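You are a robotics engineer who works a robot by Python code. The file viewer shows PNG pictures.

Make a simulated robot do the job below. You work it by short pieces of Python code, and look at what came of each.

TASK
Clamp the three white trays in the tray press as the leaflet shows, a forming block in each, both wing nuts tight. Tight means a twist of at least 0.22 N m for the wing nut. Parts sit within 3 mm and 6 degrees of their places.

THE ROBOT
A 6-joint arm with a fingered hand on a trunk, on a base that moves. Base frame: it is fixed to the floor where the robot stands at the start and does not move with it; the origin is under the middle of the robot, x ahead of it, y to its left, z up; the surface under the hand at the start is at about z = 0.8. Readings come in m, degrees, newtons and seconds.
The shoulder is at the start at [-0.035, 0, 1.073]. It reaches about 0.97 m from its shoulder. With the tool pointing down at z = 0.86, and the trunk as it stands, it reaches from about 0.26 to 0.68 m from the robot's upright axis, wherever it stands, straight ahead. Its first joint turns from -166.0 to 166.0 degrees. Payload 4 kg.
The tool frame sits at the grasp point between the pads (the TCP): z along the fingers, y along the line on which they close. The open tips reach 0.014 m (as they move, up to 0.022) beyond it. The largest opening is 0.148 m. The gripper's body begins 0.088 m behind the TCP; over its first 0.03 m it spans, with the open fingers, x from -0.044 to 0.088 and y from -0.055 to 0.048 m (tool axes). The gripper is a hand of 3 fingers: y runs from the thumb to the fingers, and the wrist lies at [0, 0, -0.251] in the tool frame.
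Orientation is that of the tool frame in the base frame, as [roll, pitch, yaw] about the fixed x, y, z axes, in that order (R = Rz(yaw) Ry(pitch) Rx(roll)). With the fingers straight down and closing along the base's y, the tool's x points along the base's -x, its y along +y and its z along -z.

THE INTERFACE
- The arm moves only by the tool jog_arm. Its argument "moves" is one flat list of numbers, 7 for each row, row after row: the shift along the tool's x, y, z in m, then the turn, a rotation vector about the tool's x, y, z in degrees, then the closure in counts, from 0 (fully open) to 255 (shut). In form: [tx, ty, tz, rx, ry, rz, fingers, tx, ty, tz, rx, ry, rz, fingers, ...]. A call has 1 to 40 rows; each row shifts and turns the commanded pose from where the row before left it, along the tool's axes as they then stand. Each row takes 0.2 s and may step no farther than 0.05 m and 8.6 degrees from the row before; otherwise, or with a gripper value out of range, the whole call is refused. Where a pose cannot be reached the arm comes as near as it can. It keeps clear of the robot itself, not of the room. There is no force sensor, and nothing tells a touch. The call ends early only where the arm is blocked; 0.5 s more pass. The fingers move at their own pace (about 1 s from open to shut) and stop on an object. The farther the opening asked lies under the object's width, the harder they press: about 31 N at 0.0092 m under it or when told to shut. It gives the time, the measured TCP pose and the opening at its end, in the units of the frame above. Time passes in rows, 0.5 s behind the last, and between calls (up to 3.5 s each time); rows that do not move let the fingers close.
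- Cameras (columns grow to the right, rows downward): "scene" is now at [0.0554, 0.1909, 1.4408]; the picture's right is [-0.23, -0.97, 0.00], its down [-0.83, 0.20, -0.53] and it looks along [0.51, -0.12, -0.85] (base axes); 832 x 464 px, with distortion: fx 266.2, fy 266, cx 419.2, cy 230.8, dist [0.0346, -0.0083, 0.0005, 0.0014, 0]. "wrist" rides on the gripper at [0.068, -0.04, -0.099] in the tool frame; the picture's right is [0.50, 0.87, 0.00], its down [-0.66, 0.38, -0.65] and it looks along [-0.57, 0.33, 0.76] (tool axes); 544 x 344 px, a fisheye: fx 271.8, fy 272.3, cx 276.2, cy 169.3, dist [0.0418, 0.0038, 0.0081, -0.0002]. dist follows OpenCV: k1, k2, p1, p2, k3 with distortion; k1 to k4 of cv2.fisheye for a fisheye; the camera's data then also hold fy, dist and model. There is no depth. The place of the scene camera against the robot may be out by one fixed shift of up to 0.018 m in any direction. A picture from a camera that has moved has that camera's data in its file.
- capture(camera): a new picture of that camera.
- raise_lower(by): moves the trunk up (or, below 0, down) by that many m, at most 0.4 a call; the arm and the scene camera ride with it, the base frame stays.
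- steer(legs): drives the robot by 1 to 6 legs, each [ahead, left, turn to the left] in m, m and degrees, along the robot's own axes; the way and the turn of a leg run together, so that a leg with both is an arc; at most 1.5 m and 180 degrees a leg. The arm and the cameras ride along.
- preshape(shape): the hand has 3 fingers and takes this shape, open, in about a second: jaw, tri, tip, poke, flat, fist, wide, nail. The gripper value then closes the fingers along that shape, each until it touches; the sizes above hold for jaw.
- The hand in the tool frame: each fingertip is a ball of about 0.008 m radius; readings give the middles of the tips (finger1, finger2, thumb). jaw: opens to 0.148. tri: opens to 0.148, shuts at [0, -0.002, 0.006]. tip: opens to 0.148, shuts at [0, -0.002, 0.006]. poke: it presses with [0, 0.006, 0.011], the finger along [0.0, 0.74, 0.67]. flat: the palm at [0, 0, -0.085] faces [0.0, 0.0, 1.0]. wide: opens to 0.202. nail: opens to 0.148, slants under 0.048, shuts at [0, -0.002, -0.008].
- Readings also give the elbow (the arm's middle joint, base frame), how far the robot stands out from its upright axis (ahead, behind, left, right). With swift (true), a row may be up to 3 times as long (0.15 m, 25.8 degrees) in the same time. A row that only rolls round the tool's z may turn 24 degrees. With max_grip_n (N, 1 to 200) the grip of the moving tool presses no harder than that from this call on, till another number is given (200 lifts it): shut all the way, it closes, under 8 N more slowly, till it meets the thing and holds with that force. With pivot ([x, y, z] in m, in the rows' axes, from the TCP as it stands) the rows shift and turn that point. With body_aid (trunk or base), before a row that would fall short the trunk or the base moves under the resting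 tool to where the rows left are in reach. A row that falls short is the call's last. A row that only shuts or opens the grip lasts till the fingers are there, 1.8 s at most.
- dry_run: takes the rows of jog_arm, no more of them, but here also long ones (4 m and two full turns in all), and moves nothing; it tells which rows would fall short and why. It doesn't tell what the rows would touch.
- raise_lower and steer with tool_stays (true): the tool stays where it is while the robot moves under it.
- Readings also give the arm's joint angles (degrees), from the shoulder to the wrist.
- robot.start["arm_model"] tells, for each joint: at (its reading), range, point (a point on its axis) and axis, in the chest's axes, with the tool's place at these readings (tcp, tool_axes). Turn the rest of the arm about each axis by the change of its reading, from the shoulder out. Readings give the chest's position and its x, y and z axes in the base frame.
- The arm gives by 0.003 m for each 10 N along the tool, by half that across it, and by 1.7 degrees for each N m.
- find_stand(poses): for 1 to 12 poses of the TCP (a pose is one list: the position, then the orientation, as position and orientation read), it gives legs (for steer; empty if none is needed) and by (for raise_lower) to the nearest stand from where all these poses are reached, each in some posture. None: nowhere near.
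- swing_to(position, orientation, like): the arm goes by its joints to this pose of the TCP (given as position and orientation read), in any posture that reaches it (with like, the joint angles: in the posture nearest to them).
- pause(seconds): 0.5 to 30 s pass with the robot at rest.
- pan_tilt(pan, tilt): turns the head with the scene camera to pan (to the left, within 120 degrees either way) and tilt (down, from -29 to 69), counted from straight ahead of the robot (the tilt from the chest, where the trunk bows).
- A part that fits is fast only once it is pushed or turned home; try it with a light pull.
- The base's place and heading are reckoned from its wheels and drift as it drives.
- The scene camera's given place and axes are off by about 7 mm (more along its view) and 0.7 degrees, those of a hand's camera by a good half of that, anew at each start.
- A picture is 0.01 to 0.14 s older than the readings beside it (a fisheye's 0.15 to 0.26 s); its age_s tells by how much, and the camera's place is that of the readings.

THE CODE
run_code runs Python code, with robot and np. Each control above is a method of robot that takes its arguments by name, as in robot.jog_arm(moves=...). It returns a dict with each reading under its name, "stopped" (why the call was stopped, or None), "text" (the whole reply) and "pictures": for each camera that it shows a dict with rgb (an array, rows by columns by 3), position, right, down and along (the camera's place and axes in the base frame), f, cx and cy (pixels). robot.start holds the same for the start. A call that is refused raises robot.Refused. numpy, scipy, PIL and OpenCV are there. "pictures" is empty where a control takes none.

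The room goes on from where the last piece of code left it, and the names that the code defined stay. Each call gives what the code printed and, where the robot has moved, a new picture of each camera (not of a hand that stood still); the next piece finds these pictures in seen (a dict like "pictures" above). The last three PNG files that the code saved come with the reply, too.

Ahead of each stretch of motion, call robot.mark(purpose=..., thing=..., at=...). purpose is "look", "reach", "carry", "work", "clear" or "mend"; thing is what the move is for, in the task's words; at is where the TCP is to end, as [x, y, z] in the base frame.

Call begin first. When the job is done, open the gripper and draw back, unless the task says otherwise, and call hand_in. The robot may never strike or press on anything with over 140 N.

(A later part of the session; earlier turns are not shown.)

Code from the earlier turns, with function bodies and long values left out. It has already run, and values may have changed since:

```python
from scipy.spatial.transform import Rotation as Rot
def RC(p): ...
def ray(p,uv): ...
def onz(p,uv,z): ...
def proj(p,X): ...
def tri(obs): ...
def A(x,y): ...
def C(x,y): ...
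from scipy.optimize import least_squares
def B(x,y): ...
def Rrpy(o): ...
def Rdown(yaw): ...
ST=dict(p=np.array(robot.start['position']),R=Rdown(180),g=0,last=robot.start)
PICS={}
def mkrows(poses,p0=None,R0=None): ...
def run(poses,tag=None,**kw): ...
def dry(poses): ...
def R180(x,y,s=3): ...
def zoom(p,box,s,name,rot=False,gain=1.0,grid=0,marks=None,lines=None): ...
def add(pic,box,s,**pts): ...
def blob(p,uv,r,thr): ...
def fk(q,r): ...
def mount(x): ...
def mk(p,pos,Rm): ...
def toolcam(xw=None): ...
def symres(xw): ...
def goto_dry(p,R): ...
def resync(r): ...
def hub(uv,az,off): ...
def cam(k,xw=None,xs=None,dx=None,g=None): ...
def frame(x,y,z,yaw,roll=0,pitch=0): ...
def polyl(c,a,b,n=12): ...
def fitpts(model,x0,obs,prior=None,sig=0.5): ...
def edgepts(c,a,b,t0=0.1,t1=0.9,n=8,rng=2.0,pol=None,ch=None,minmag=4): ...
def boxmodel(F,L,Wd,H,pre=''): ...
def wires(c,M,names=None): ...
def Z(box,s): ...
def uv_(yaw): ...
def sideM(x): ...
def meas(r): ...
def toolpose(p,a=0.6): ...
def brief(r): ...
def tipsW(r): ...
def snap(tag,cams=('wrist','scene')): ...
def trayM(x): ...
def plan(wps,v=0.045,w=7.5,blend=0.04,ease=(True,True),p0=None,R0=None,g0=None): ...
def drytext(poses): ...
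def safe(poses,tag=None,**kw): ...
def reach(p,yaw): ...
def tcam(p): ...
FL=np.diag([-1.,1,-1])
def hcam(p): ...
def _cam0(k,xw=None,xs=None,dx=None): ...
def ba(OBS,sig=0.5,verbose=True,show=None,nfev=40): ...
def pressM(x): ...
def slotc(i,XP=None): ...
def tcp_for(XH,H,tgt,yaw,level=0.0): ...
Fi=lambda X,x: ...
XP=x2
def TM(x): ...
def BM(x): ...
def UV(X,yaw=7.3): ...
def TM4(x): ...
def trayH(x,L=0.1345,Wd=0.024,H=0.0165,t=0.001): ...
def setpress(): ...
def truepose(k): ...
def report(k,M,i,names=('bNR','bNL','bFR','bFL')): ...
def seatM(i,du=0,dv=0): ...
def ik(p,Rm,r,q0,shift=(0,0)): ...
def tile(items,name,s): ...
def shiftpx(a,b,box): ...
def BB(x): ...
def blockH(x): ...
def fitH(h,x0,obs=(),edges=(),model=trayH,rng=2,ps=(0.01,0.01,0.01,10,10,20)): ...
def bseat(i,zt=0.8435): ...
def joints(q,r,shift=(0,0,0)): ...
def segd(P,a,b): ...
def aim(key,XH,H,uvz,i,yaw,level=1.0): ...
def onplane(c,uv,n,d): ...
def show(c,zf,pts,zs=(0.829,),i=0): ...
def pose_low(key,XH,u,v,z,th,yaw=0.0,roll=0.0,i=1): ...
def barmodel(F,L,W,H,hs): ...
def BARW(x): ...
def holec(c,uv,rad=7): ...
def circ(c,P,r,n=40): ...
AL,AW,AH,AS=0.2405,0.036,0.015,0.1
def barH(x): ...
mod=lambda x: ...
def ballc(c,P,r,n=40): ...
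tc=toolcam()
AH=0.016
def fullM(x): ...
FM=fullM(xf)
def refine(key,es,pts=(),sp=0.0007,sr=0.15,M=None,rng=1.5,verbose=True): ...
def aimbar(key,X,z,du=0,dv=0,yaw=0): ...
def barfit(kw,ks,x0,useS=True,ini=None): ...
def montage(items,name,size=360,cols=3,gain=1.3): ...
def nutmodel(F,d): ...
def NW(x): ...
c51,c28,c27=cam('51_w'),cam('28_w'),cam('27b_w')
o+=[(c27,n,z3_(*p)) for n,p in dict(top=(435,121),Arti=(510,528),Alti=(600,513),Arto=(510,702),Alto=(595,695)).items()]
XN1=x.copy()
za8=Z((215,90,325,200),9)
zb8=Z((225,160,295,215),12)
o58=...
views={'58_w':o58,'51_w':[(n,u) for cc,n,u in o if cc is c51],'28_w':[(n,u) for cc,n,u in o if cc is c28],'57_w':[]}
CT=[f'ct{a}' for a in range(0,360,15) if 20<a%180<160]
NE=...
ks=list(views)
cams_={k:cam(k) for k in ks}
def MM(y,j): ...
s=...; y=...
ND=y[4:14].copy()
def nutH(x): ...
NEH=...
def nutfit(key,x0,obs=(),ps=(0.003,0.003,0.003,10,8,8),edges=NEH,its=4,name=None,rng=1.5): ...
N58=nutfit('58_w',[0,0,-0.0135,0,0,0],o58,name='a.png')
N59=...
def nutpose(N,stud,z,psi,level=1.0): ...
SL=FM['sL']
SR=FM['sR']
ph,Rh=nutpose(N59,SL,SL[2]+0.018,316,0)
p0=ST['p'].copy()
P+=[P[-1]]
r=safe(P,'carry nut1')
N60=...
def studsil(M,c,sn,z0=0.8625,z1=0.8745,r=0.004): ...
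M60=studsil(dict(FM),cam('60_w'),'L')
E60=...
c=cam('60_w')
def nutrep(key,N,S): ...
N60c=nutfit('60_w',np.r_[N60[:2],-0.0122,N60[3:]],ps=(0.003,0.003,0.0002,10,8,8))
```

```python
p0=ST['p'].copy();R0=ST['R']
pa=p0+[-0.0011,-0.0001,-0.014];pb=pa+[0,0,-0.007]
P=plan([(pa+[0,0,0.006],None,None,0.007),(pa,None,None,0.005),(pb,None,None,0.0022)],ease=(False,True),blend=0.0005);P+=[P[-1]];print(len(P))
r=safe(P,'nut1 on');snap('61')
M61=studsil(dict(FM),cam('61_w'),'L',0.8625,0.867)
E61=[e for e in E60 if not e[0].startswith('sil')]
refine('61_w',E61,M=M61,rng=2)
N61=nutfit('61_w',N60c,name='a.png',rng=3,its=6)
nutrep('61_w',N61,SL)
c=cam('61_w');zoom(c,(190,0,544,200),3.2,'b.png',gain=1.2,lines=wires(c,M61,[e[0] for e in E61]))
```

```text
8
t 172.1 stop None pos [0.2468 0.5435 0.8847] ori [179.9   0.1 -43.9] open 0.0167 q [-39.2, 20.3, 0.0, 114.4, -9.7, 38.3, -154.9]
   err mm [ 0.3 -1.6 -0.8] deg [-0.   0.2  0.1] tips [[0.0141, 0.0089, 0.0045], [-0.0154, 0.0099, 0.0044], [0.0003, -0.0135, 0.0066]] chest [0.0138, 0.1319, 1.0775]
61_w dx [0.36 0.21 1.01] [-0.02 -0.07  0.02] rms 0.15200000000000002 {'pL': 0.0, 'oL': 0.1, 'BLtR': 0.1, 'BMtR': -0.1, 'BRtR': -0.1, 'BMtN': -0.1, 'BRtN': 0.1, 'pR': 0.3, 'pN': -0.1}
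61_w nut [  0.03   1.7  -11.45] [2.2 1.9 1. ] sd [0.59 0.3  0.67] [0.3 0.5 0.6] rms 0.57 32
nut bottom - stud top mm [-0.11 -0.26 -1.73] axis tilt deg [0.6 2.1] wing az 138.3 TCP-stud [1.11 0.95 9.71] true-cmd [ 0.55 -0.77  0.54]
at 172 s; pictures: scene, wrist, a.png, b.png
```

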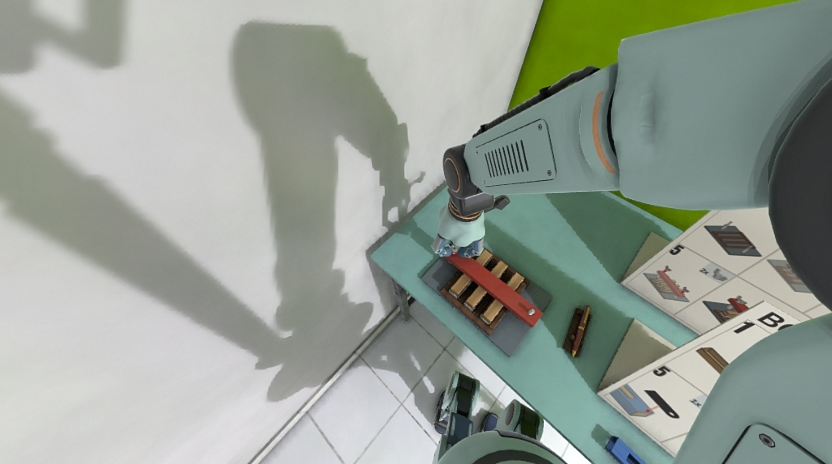

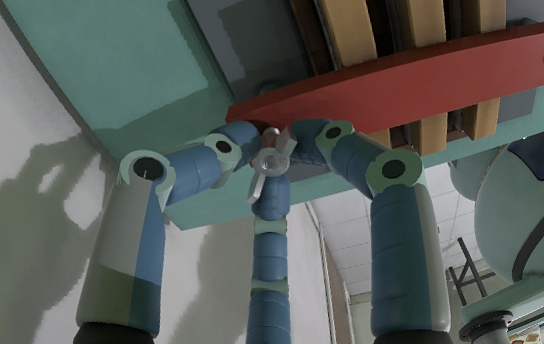

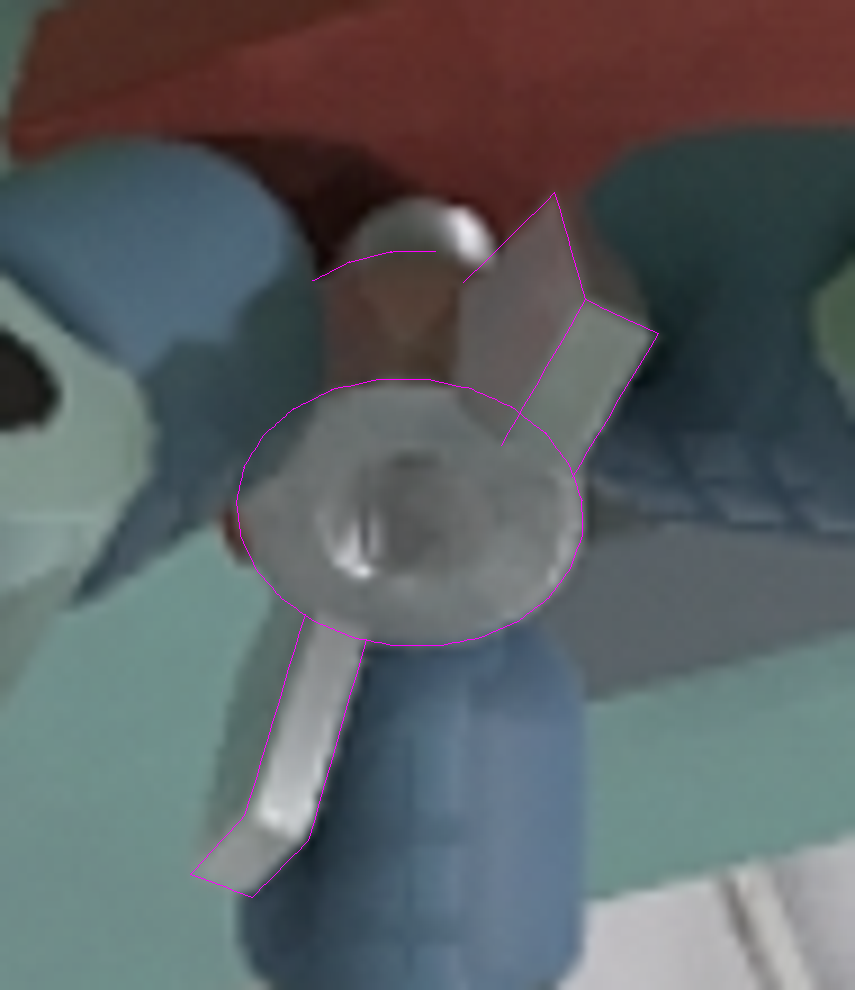

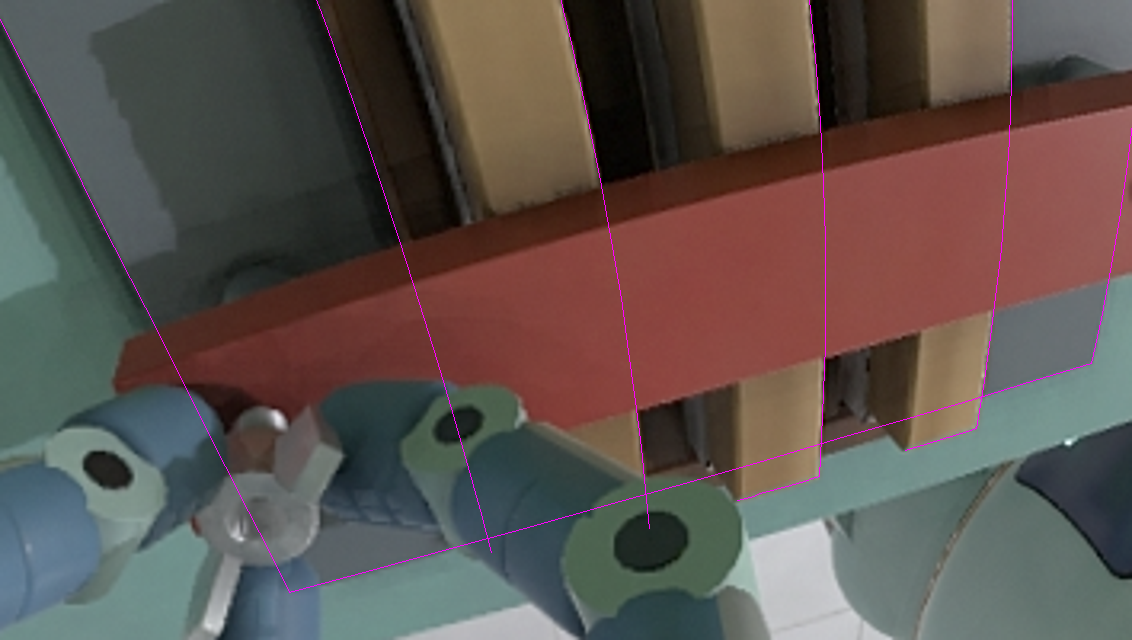

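```python
p0=ST['p'].copy()
P=[(p0+[0,0,-0.002],R0,255),(p0+[0,0,-0.004],R0,255),(p0+[0,0,-0.004],R0,255)]
r=safe(P,'nut1 on');snap('62',('wrist',))
refine('62_w',E61,M=M61,rng=2)
N62=nutfit('62_w',N60c,name='a.png',rng=3,its=6,ps=(0.0007,0.0007,0.003,5,4,4))
nutrep('62_w',N62,SL)
```

```text
t 172.8 stop None pos [0.2462 0.5448 0.8809] ori [179.9   0.2 -43.9] open 0.0167 q [-39.3, 20.7, 0.0, 114.4, -9.8, 37.8, -154.6]
   err mm [-0.3 -0.3 -0.6] deg [0.  0.2 0.1] tips [[0.0141, 0.0089, 0.0045], [-0.0154, 0.0099, 0.0044], [0.0003, -0.0135, 0.0066]] chest [0.0139, 0.1318, 1.0775]
62_w dx [ 0.73 -0.46  1.46] [-0.05 -0.09  0.03] rms 0.15600000000000003 {'pL': 0.0, 'oL': 0.1, 'BLtR': 0.0, 'BMtR': -0.1, 'BRtR': -0.1, 'BMtN': -0.2, 'BRtN': 0.1, 'pR': 0.3, 'pN': -0.0}
62_w nut [  0.27   2.   -11.96] [2.3 2.1 1.1] sd [0.46 0.25 0.54] [0.3 0.5 0.5] rms 0.57 30
nut bottom - stud top mm [-0.48 -0.2  -5.69] axis tilt deg [0.7 2.3] wing az 138.4 TCP-stud [1.11 1.06 6.27] true-cmd [ 0.56 -0.66  1.09]
at 173 s; pictures: scene, wrist, a.png
```

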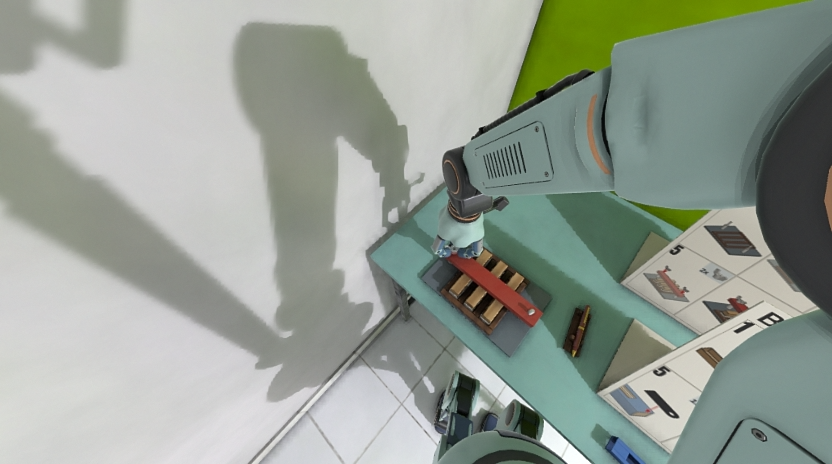

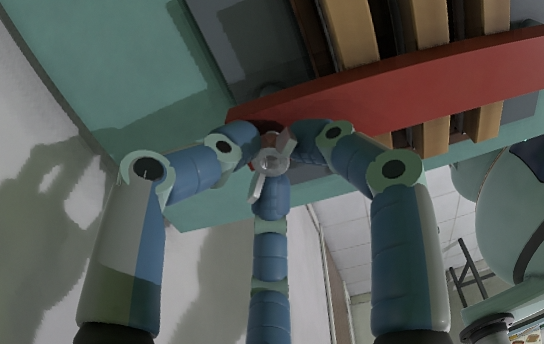

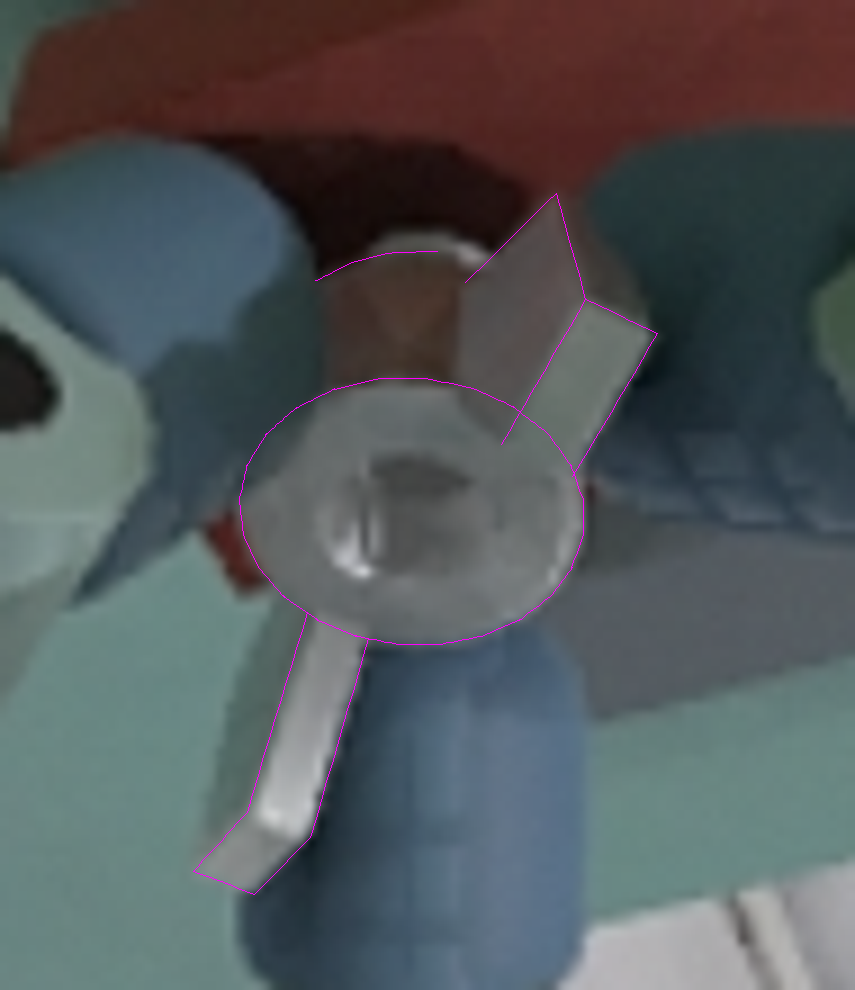

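```python
p0=ST['p'].copy()
P=[(p0+[0.0001,0,-0.002],R0,255),(p0+[0.0002,0,-0.004],R0,255),(p0+[0.0002,0,-0.006],R0,255),(p0+[0.0002,0,-0.006],R0,255)]
r=safe(P,'nut1 on');snap('63',('wrist',))
refine('63_w',E61,M=M61,rng=2)
N63=nutfit('63_w',N62,name='a.png',rng=3,its=6,ps=(0.0007,0.0007,0.003,5,4,4))
nutrep('63_w',N63,SL)
```

```text
t 173.8 stop None pos [0.2471 0.5435 0.8778] ori [180.    0.2 -43.9] open 0.0171 q [-39.1, 21.1, 0.0, 114.6, -9.9, 37.2, -154.7]
   err mm [ 0.4 -1.6  2.3] deg [0.1 0.1 0.1] tips [[0.0141, 0.0089, 0.0045], [-0.0154, 0.0099, 0.0044], [0.0003, -0.0135, 0.0066]] chest [0.0137, 0.1315, 1.0776]
63_w dx [0.3  0.12 1.01] [-0.04 -0.08  0.02] rms 0.18400000000000002 {'pL': -0.1, 'oL': 0.4, 'BLtR': 0.1, 'BMtR': -0.1, 'BRtR': -0.1, 'BMtN': -0.1, 'BRtN': 0.1, 'pR': 0.4, 'pN': -0.1}
63_w nut [  0.33   1.93 -11.15] [2.3 0.  0.3] sd [0.37 0.19 0.43] [0.2 0.4 0.4] rms 0.44 34
nut bottom - stud top mm [-0.3  -0.31 -9.61] axis tilt deg [-0.2  0.2] wing az 138.4 TCP-stud [1.29 0.85 1.54] true-cmd [ 0.53 -0.87  2.37]
at 174 s; pictures: scene, wrist, a.png
```

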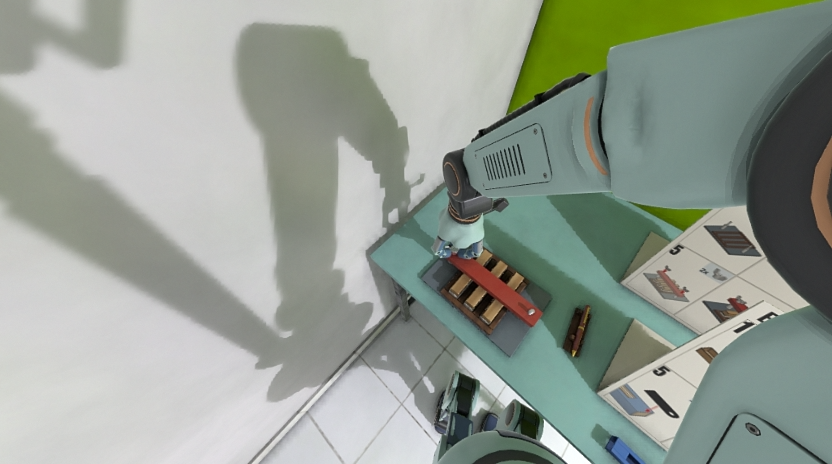

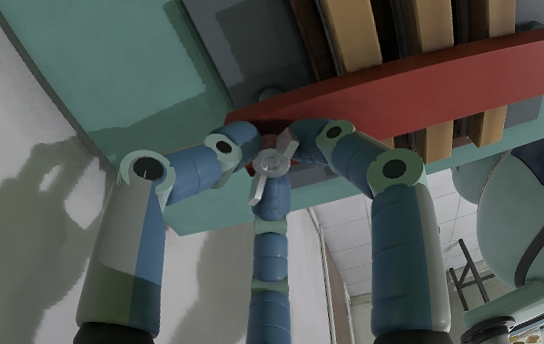

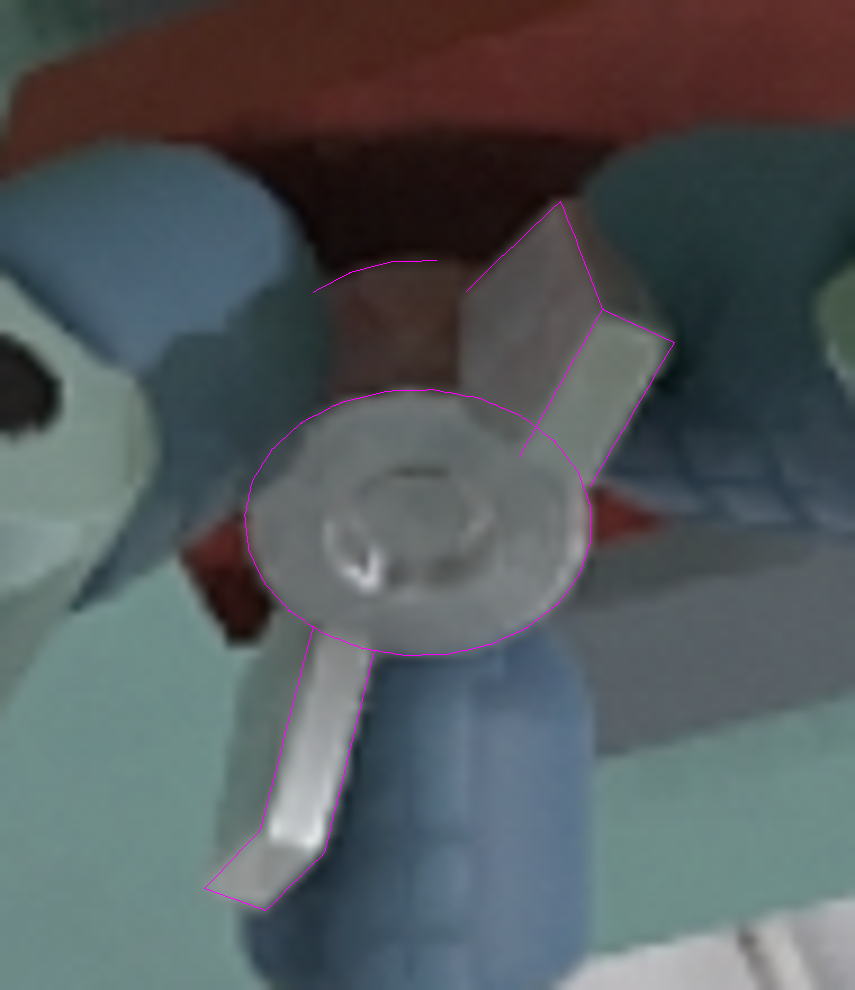

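```python
def rolls(p,R,total,g,step=23.5,ease=(True,True)):
    n=int(np.ceil(abs(total)/step+0.5*sum(ease)));w=np.ones(n)
    if ease[0]: w[0]=0.5
    if ease[1]: w[-1]=0.5
    return [(np.array(p),R*Rot.from_rotvec([0,0,a],degrees=True),g) for a in np.cumsum(w)/w.sum()*total]
p0=ST['p'].copy();pc=p0+[-0.0012,-0.0009,0.0003]
robot.mark(purpose='work',thing='wing nut',at=[round(float(x),4) for x in pc])
R1=ST['R']*Rot.from_rotvec([0,0,7],degrees=True)
P=[(pc,R1,255)]+rolls(pc,R1,311,255,ease=(False,True));P+=[P[-1]]
print(len(P),mkrows(P)[:3])
r=safe(P,'nut1 turn1')
if r:
    snap('64')
    N64=nutfit('64_w',N63,name='a.png',rng=3,its=6,ps=(0.002,0.002,0.003,10,2,2))
    nutrep('64_w',N64,SL)
    c=cam('64_w');zoom(c,(0,0,544,344),2,'b.png',gain=1.2,lines=wires(c,FM,['pL','pR','pN','pF','oL','BLtR','BMtR','BRtR']))
```

```text
16 [[-0.00023801522699327956, 0.0014809958648555961, -0.00029999999999996696, 0.0, 0.0, 7.00000000000001, 255.0], [0.0, 0.0, 0.0, 0.0, 0.0, 23.037037037037035, 255.0], [0.0, 0.0, 0.0, 0.0, 0.0, 23.03703703703705, 255.0]]
t 177.2 stop None pos [0.2463 0.5447 0.8765] ori [-179.8    0.    -2.2] open 0.0165 q [-39.2, 21.1, 0.0, 114.9, -10.1, 36.7, 163.8]
   err mm [0.8 0.4 0.7] deg [ 0.2  0.  -0.2] tips [[0.0144, 0.0068, 0.0044], [-0.0154, 0.0099, 0.0044], [0.0003, -0.0135, 0.0066]] chest [0.014, 0.1319, 1.0775]
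64_w nut [  1.43   1.32 -11.87] [ 6.6 -0.9 -0. ] sd [0.65 0.35 0.74] [0.3 0.5 0.6] rms 0.67 34
nut bottom - stud top mm [ -1.42  -0.14 -11.95] axis tilt deg [ 0.1 -1.1] wing az -175.6 TCP-stud [ 0.06  1.08 -0.08] true-cmd [0.5  0.27 0.45]
at 177 s; pictures: scene, wrist, a.png, b.png
```

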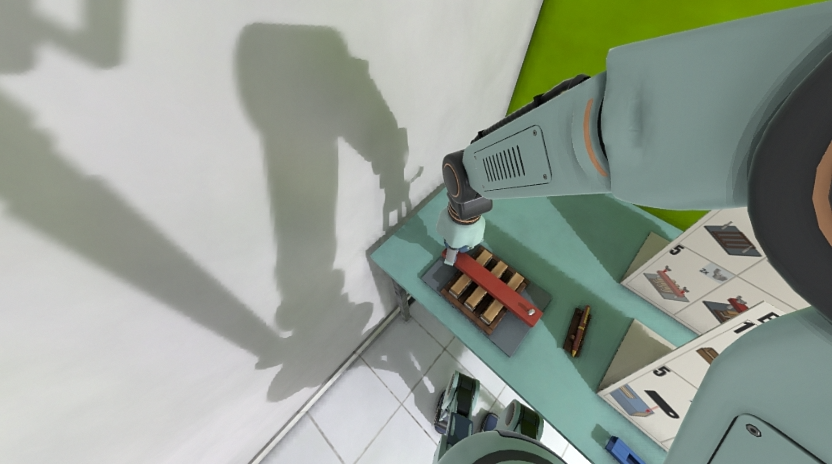

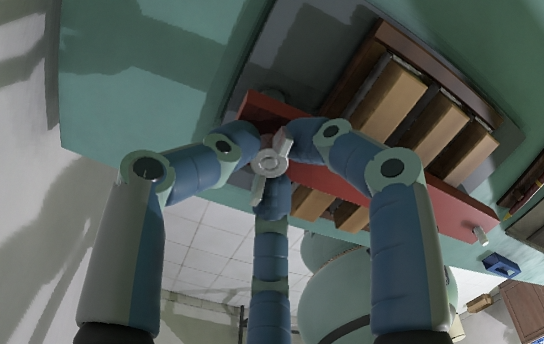

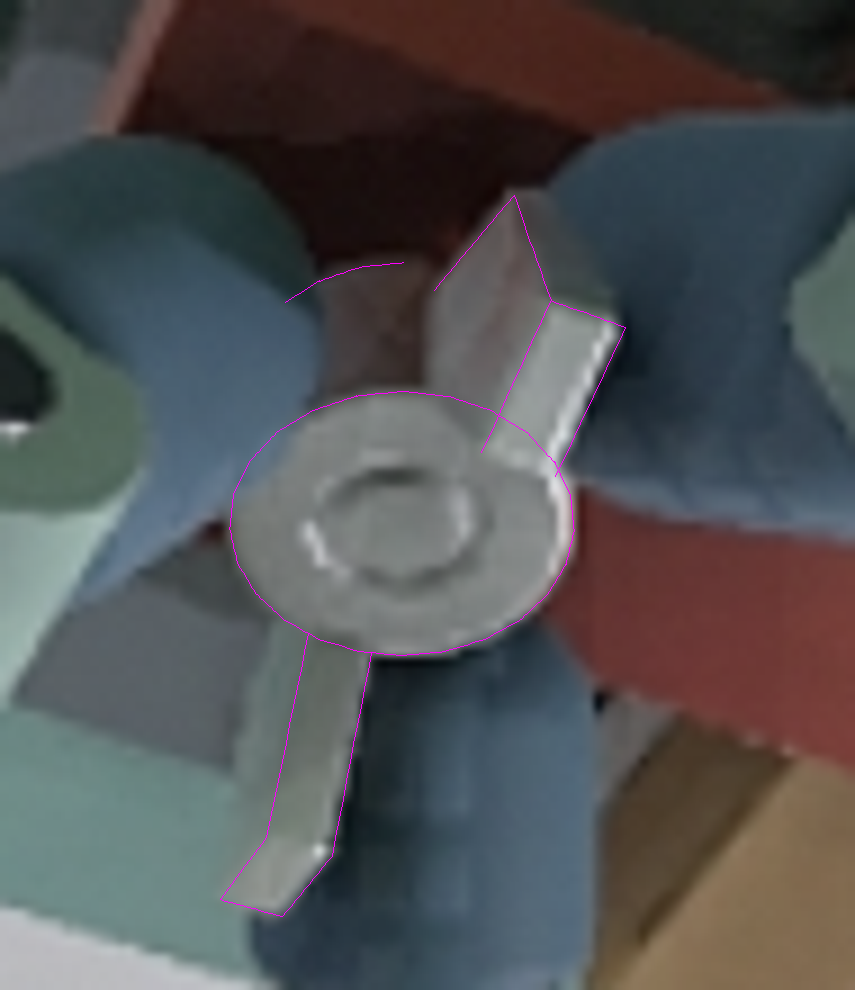

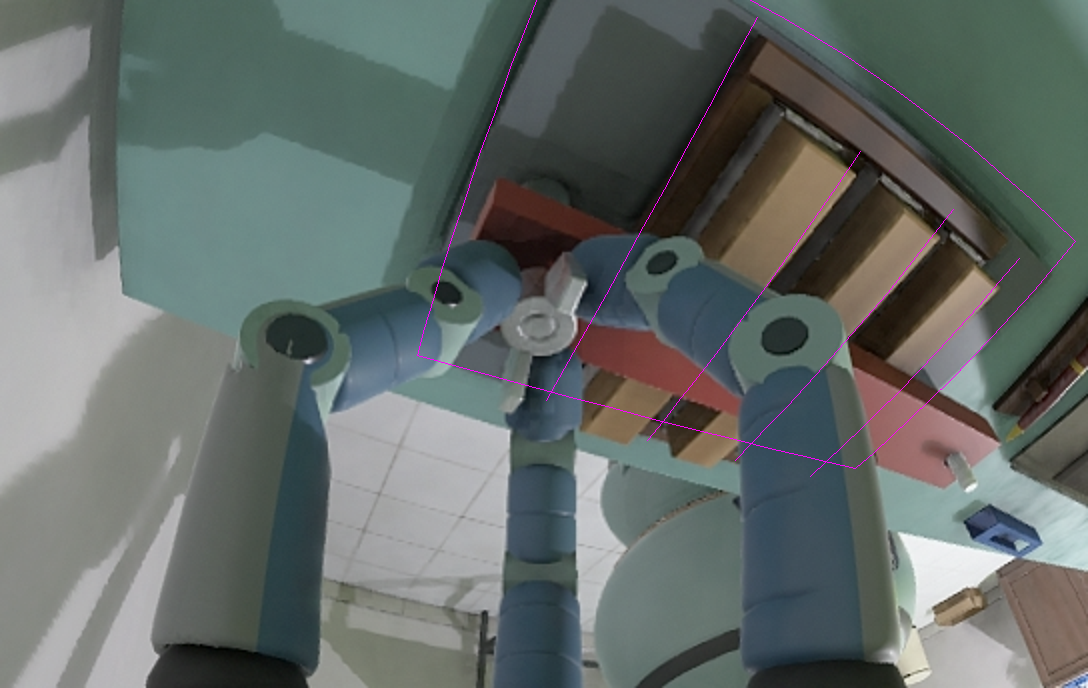

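```python
p0=ST['p'].copy();R0=ST['R'];pc=p0+[-0.0002,-0.0002,-0.0012]
P=[(p0,R0,160),(pc,R0*Rot.from_rotvec([0,0,-8],degrees=True),160)]
P+=rolls(pc,P[-1][1],-296,160,ease=(False,True));P+=[P[-1],P[-1]]
r=safe(P,'nut1 back1',max_grip_n=10)
if r:
    snap('65')
    c=cam('65_w');zoom(c,(0,0,544,344),2,'b.png',gain=1.2,lines=wires(c,FM,['pL','pR','pN','pF','oL','BLtR','BMtR','BRtR']))
    zoom(c,(215,105,325,215),9,'a.png',gain=1.3,grid=10)
```

```text
t 181.7 stop None pos [0.2449 0.5435 0.8742] ori [179.8  -0.1 -57.7] open 0.0563 q [-39.2, 21.4, 0.0, 114.9, -10.2, 36.9, -140.5]
   err mm [-0.4 -0.5 -0.4] deg [-0.2  0.1  0.3] tips [[0.0314, 0.0183, 0.0061], [-0.0311, 0.0177, 0.0059], [0.0002, -0.0361, 0.006]] chest [0.0138, 0.1319, 1.0775]
at 182 s; pictures: scene, wrist, b.png, a.png
```

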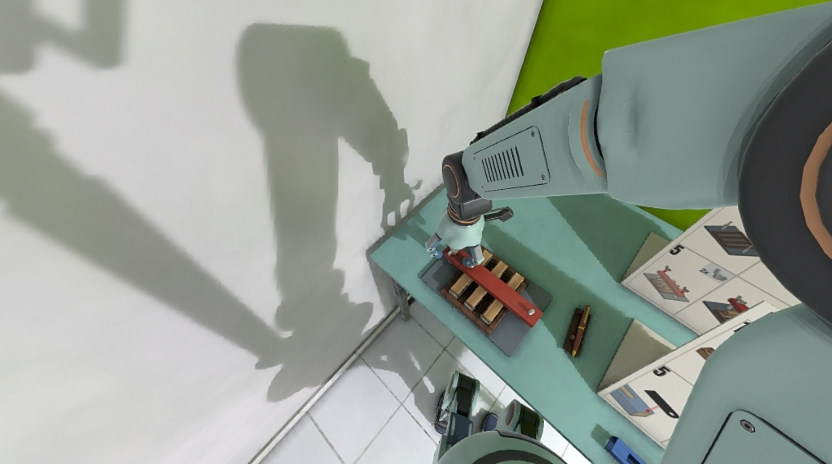

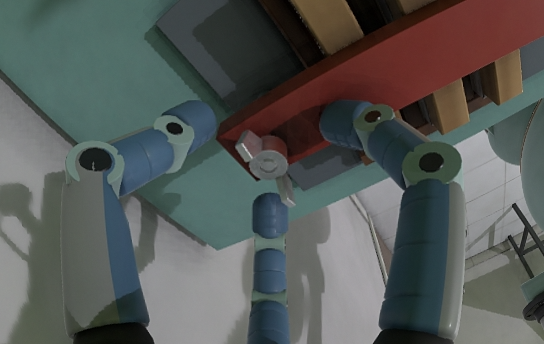

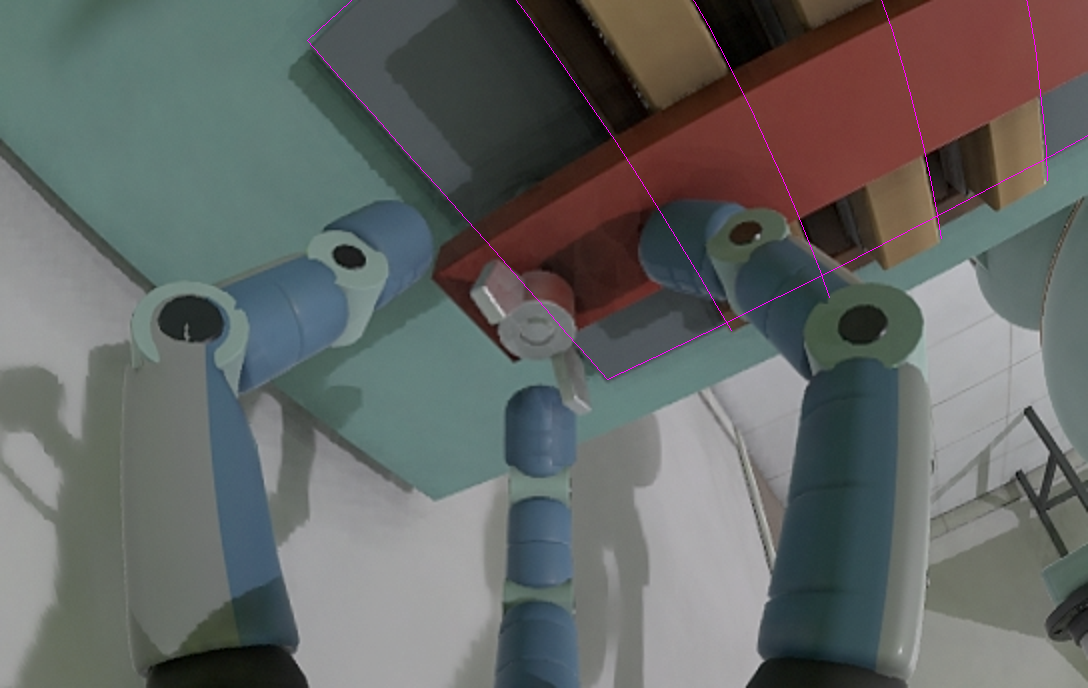

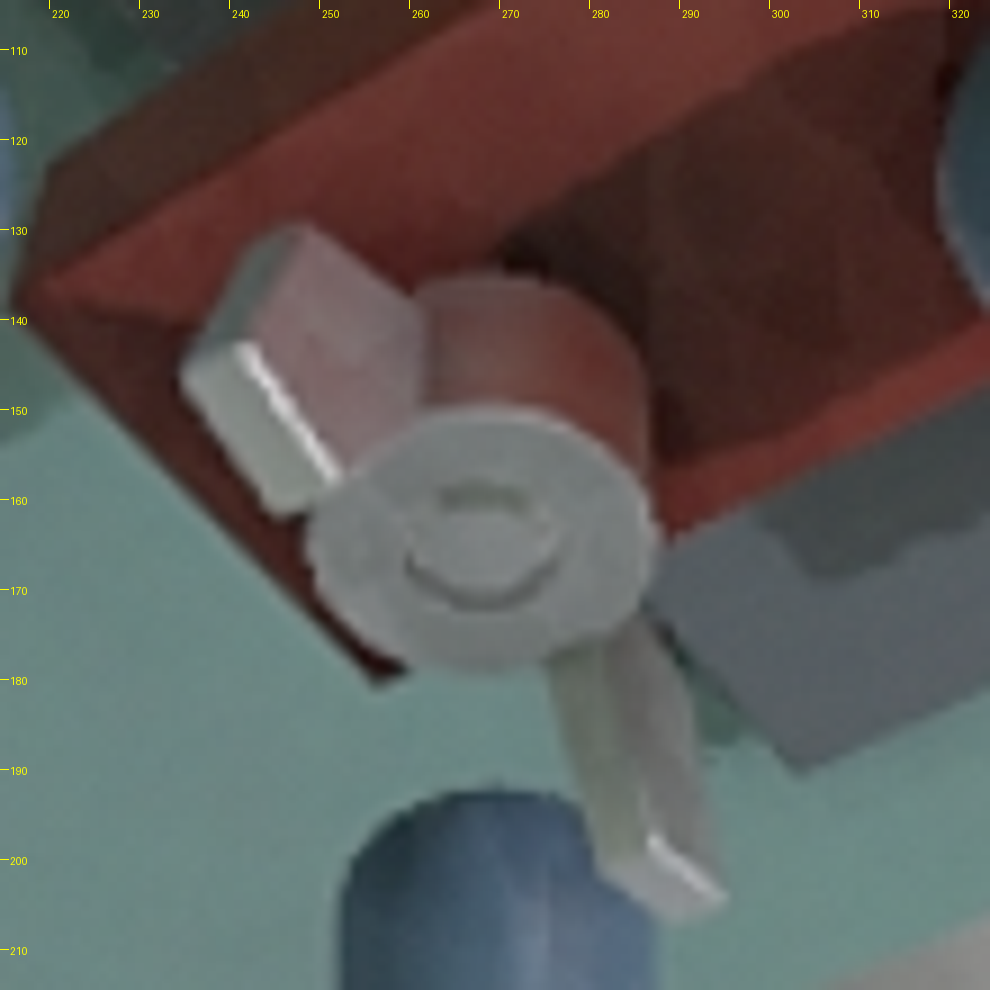

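```python
for R_,dip,pip in ((0.0135,(223,147),(149,167)),(0.024,(198.3,136.3),(118.5,162)),(0.036,(174,128),(94,159)),(0.05,(148,119),(74,159))):
    print(R_,np.round(onplane(tc,dip,[1,0,0],0.009),4),np.round(onplane(tc,pip,[1,0,0],0.010),4))
def fingercaps(tips):
    caps=[]
    for t in tips:
        t=np.array(t);R_=np.hypot(t[0],t[1]);e=np.array([t[0],t[1],0])/R_
        e0=min([np.array([np.cos(a),np.sin(a),0]) for a in np.radians([30,150,270])],key=lambda v:np.linalg.norm(v-e))
        dip=e0*np.interp(R_,[0.0135,0.024,0.036,0.05],[0.0245,0.0344,0.0445,0.0565])+[0,0,-0.016]
        pip=e0*np.interp(R_,[0.0135,0.024,0.036,0.05],[0.044,0.054,0.0615,0.068])+[0,0,-0.045];mcp=e0*0.04+[0,0,-0.1]
        caps+=[(t,dip,0.0115),(dip,pip,0.0135),(pip,mcp,0.016)]
    return caps
def seg_dist(P0,P1,a,b):
    ts=np.linspace(0,1,60)[:,None];Q=P0+(P1-P0)*ts;ab=b-a;s=np.clip((Q-a)@ab/(ab@ab),0,1)[:,None];return np.linalg.norm(Q-a-s*ab,axis=1).min()
def hitbox(o,P,C,yaw,half,grow=0.0):
    Rm=Rot.from_euler('z',-yaw,degrees=True);a=Rm.apply(o-C);d=Rm.apply(P-o);half=np.array(half)+grow
    with np.errstate(divide='ignore',invalid='ignore'): t1=(-half-a)/d;t2=(half-a)/d
    lo=np.minimum(t1,t2).max();hi=np.maximum(t1,t2).min();return lo<hi and lo<1-0.002/np.linalg.norm(d) and hi>0
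def pressboxes():
    F=frame(XP[0],XP[1],0,XP[2]);B={'bar':(F([0,0,0.853]),XP[2],[0.019,0.121,0.0085]),'fr':(F([0,0,0.8158]),XP[2],[0.080,0.068,0.0047])}
    for i,nm in ((-1,'BR'),(0,'BM'),(1,'BL')): B[nm]=(F([0,i*XP[6],0.83]),XP[2],[0.0645,0.0105,0.0145])
    for s_,nm in ((-1,'nR'),(1,'nL')): B[nm]=(F([0,s_*0.1,0.8735]),XP[2],[0.022,0.022,0.0125])
    return B
def visible(key,P,skip=(),grow=0.001,cc=None):
    cc=cam(key) if cc is None else cc;o=np.array(cc['position'])
    if (P-o)@RC(cc)[:,2]<0.02: return False
    u=proj(cc,P)
    if not(5<u[0]<538 and 4<u[1]<339): return False
    tp,tR=truepose(key);a0=tR.inv().apply(o-tp);a1=tR.inv().apply(P-tp)
    for a,b,r_ in fingercaps(PICS[key]['tips']):
        if seg_dist(a0,a1,a,b)<r_: return False
    for n,(C,yw,hf) in pressboxes().items():
        if n not in skip and hitbox(o,P,C,yw,hf,grow): return False
    return True
def autoedges(key,extra=None):
    cc=cam(key);o=Fi(np.array(cc['position']),XP);es=[]
    cand=[(n,()) for n in ('pN','pF','pL','pR')]+[(n,('fr',)) for n in ('oL','oR')]
    for i,nm in ((-1,'BR'),(0,'BM'),(1,'BL')):
        if o[1]>i*XP[6]-0.008: cand.append((nm+'tR',(nm,)))
        if o[1]<i*XP[6]+0.008: cand.append((nm+'tL',(nm,)))
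        if o[0]>-0.06: cand.append((nm+'tN',(nm,)))
        if o[0]<0.06: cand.append((nm+'tF',(nm,)))
    for n,sk in cand:
        a,b=FM[n];L=np.linalg.norm(b-a)
        for t in (np.linspace(0.04,0.96,10) if L>0.05 else (0.3,0.7)):
            if visible(key,a+(b-a)*t,sk,cc=cc): es.append((n,t))
    return es
def autoref(key,rng=2.0,sr=0.2):
    PICS[key].pop('dx',None);es=autoedges(key);d=np.zeros(6)
    for it in range(3):
        cc=cam(key,dx=d);ob=[(n,u) for n,t in es for u in edgepts(cc,*FM[n],t0=t,t1=t,n=1,rng=rng if it==0 else 1.5)]
        U=np.array([u for n,u in ob]);E_=np.array([FM[n] for n,u in ob])
        def f(d):
            cc=cam(key,dx=d);o=np.array(cc['position']);nn=np.cross(E_[:,0]-o,E_[:,1]-o);nn/=np.linalg.norm(nn,axis=1)[:,None]
            return np.r_[(ray(cc,U)*nn).sum(1)*cc['f']/0.35,d[:3]/0.0008,d[3:]/np.radians([0.15,0.15,sr])]
        s=least_squares(f,d,loss='soft_l1',x_scale=0.001);d=s.x
    PICS[key]['dx']=d;tp,tR=truepose(key);pc,Rc=PICS[key]['cmd']
    print(key,'n',len(ob),'rms',(np.sqrt((s.fun[:len(ob)]**2).mean())*0.35).round(2),'true-cmd mm',np.round((tp-pc)*1000,2),'deg',np.round((tR*Rc.inv()).as_rotvec(degrees=True),2))
    return ob
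def nutvis(key,x,P,cc):
    o=np.array(cc['position']);Rm=Rot.from_euler('z',-x[3],degrees=True);a=Rm.apply(o-x[:3]);b=Rm.apply(P-x[:3]);d=(a-b)/np.linalg.norm(a-b)
    Q=b+d*np.arange(0.0012,0.05,0.0004)[:,None];rr=np.hypot(Q[:,0],Q[:,1]);ax=np.abs(Q[:,0])
    inhub=(rr<ND[0]-0.0002)&(Q[:,2]>0)&(Q[:,2]<ND[1]-0.0002)
    up=np.interp(ax,[ND[0],ND[7],ND[5]],[ND[1],ND[8],ND[6]]);lo=np.interp(ax,[ND[0],ND[3],ND[5]],[ND[9],ND[4],ND[6]])
    inw=(np.abs(Q[:,1])<ND[2]/2-0.0001)&(ax>ND[0]-0.001)&(ax<ND[5])&(Q[:,2]>lo)&(Q[:,2]<up)
    if inhub.any() or inw.any(): return False
    tp,tR=truepose(key);a0=tR.inv().apply(o-tp);a1=tR.inv().apply(P-tp)
    return all(seg_dist(a0,a1,a_,b_)>r_-0.001 for a_,b_,r_ in fingercaps(PICS[key]['tips']))
def nutW(key,S,z0,az0,name=None,pts=(),rng=2.5):
    cc=cam(key);mod=lambda x:nutmodel(frame(x[0],x[1],x[2],x[3]),ND);x=np.array([S[0],S[1],z0,az0]);pr=(x.copy(),[0.0002,0.0002,0.003,15])
    ob0=[(cc,n,u) for n,u in pts]
    if ob0: x,sd,res=fitpts(mod,x,ob0,prior=pr,sig=0.8)
    for it in range(4):
        M=mod(x);ob=list(ob0);used=[]
        for n,v in M.items():
            if np.ndim(v)!=2: continue
            for t in ((0.5,) if n[0]=='c' or n.endswith('x') else (0.3,0.7)):
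                if nutvis(key,x,v[0]+(v[1]-v[0])*t,cc): used.append(n);ob+=[(cc,n,u) for u in edgepts(cc,*v,t0=t,t1=t,n=1,rng=rng if it<2 else 1.3)]
        x,sd,res=fitpts(mod,x,ob,prior=pr,sig=0.4)
    tp,tR=truepose(key);w=tR.inv().apply([np.cos(np.radians(x[3])),np.sin(np.radians(x[3])),0])
    print(key,'nut z %.4f +-%.2f mm az %.1f lat'%(x[2],sd[2]*1000,x[3]),np.round((x[:2]-S[:2])*1000,2),'wing in tool %.1f'%(np.degrees(np.arctan2(w[1],w[0]))%180),'TCP-stud',np.round((tp-S)*1000,2),'rms',np.sqrt((res[:-4]**2).mean()).round(2),len(res)-4)
    if name: u=proj(cc,mod(x)['top']).astype(int);zoom(cc,(u[0]-55,u[1]-55,u[0]+55,u[1]+55),9,name,gain=1.3,lines=wires(cc,mod(x),set(used)))
    return x
ob=autoref('65_w')
W65=nutW('65_w',SL,0.8647,182,'a.png')
c=cam('65_w')
def barW(x): return barmodel(frame(*x[:4],x[4],x[5]),AL,AW,AH,AS)
xb0=np.r_[((SL+SR)/2)[:2],0.861,XP[2]+90,0,0];x=xb0.copy()
for it in range(3):
    M=barW(x);o_=[]
    for k,es in (('65_w',[('tR',.4,.97,[1,0,0]),('tL',.25,.55,[1,-1,0]),('tF',.1,.4,[1,-1,0]),('bR',.4,.97,None)]),('60_w',[('tR',.1,.97,[1,0,0]),('tL',.1,.6,[1,-1,0]),('tF',.1,.4,[1,-1,0]),('bR',.1,.97,None)]),('63_w',[('tR',.2,.97,[1,0,0]),('tL',.15,.55,[1,-1,0]),('bR',.2,.97,None)])):
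        cc=cam(k)
        for n,a,b,ch in es: o_+=[(cc,n,u) for u in edgepts(cc,*M[n],t0=a,t1=b,n=6,rng=2,ch=ch)]
    x,sd,res=fitpts(barW,x,o_,prior=(xb0,[.001,.001,.003,.5,.3,.3]))
print('bar',x-xb0,x[2],sd,np.sqrt((res**2).mean()))
zoom(c,(0,0,544,344),2,'b.png',gain=1.3,marks=[u for n,u in ob],lines=wires(c,barW(x),['tR','tL','tF','bR']))
```

```text
0.0135 [ 0.009  -0.0241 -0.0161] [ 0.01   -0.0451 -0.041 ]
0.024 [ 0.009  -0.0343 -0.0162] [ 0.01   -0.0539 -0.0439]
0.036 [ 0.009  -0.0438 -0.0175] [ 0.01   -0.0606 -0.0466]
0.05 [ 0.009  -0.0539 -0.0188] [ 0.01   -0.0655 -0.0496]
65_w n 18 rms 0.47 true-cmd mm [-0.31 -1.01 -0.69] deg [-0.26  0.08  0.66]
65_w nut z 0.8651 +-0.28 mm az 184.6 lat [-1.5 -0.3] wing in tool 118.1 TCP-stud [-0.95 -0.39 -2.42] rms 0.3 55
bar [-0.0016 -0.0001 -0.0011 -0.065  -0.1067 -0.0045] 0.8599165390099313 [0.0002 0.0003 0.0004 0.1243 0.2608 0.2212] 0.33192493844017334
at 182 s; pictures: a.png, b.png
```

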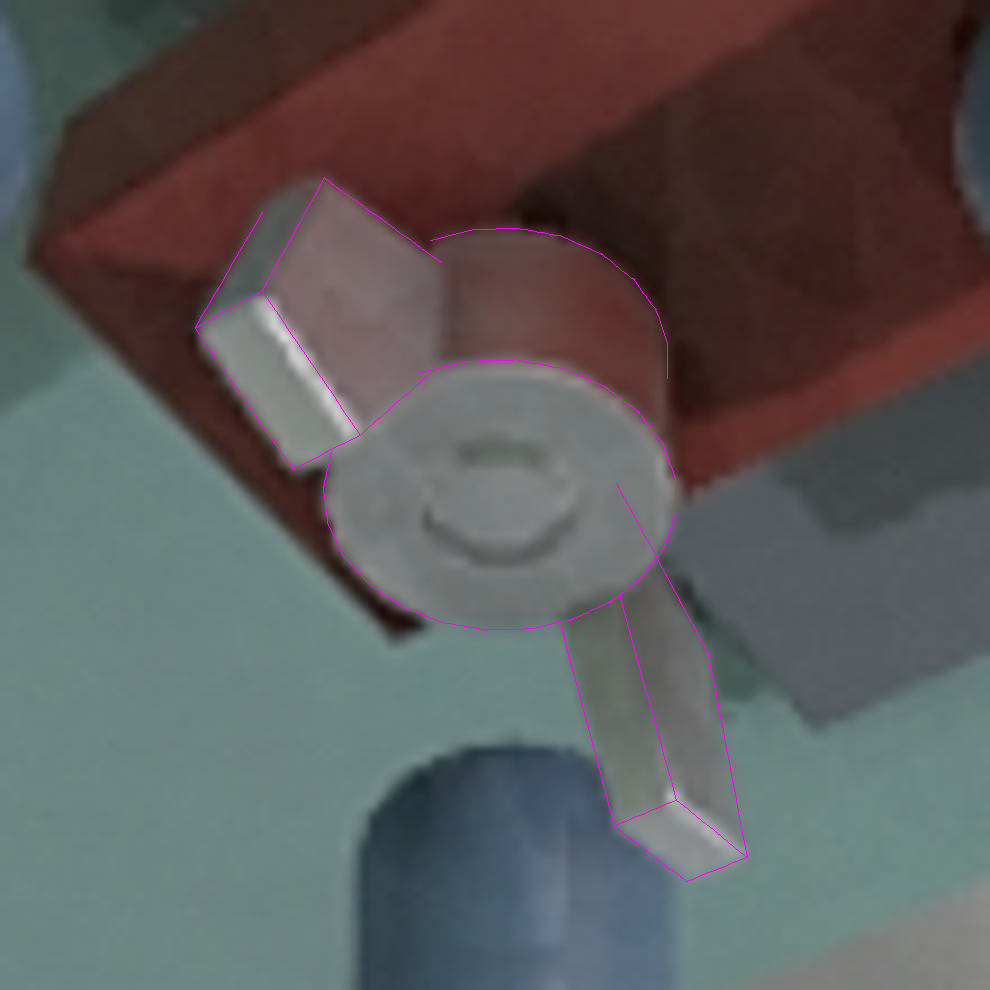

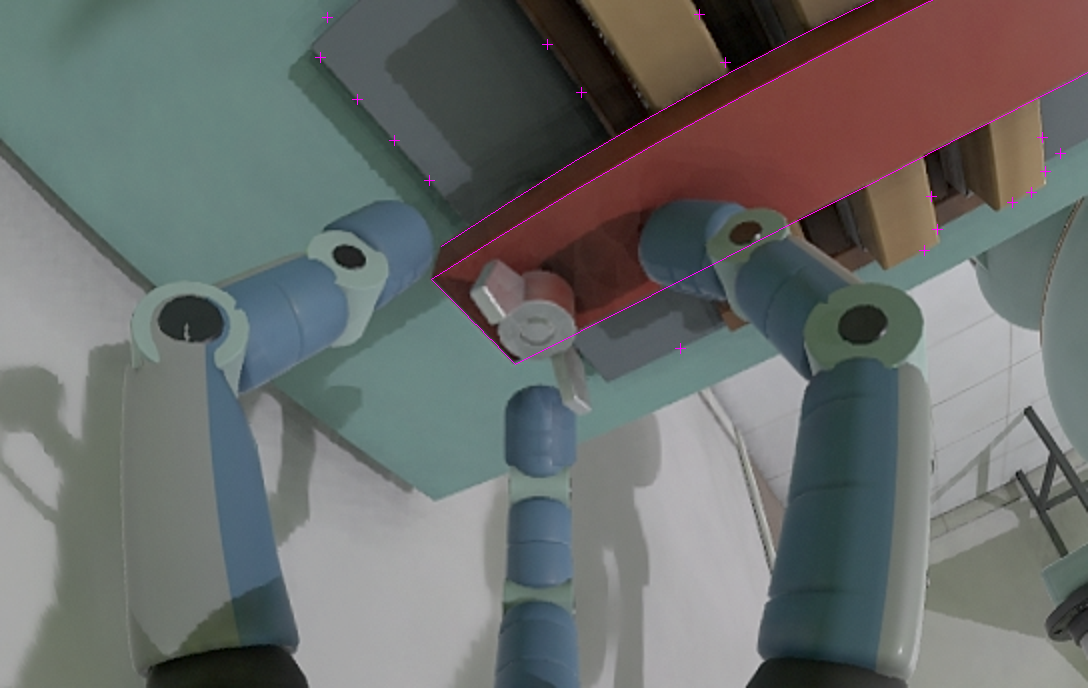

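```python
def stroke(fwd,back,tag,dp=(0,0,0),N=10,close=True):
    p0=ST['p'].copy()+dp;R0=ST['R'];P=[]
    if close: P+=[(p0,R0,255)]
    P+=rolls(p0,R0,fwd,255)
    if back:
        R1=P[-1][1];P+=[(p0,R1,160)]+rolls(p0,R1,-back,160)
    P+=[P[-1],P[-1]]
    return safe(P,tag,max_grip_n=N)
r=stroke(302,300,'nut1 stroke2')
if r:
    snap('66',('wrist',));autoref('66_w');W66=nutW('66_w',SL,0.8637,W65[3]-302,'a.png')
```

```text
t 190.7 stop None pos [0.2447 0.5441 0.874 ] ori [179.9  -0.1 -59.8] open 0.0558 q [-39.3, 21.4, 0.0, 115.0, -10.4, 36.6, -138.1]
   err mm [-0.6  0.  -0.6] deg [-0.2 -0.   0.2] tips [[0.0303, 0.0181, 0.005], [-0.0311, 0.0177, 0.0059], [0.0002, -0.0361, 0.006]] chest [0.0138, 0.1319, 1.0775]
66_w n 18 rms 0.36 true-cmd mm [ 0.91 -0.16 -0.38] deg [-0.28  0.    0.32]
66_w nut z 0.8647 +-0.19 mm az -118.4 lat [0.06 0.2 ] wing in tool 58.8 TCP-stud [ 0.27  0.46 -2.11] rms 0.29 62
at 191 s; pictures: scene, wrist, a.png
```

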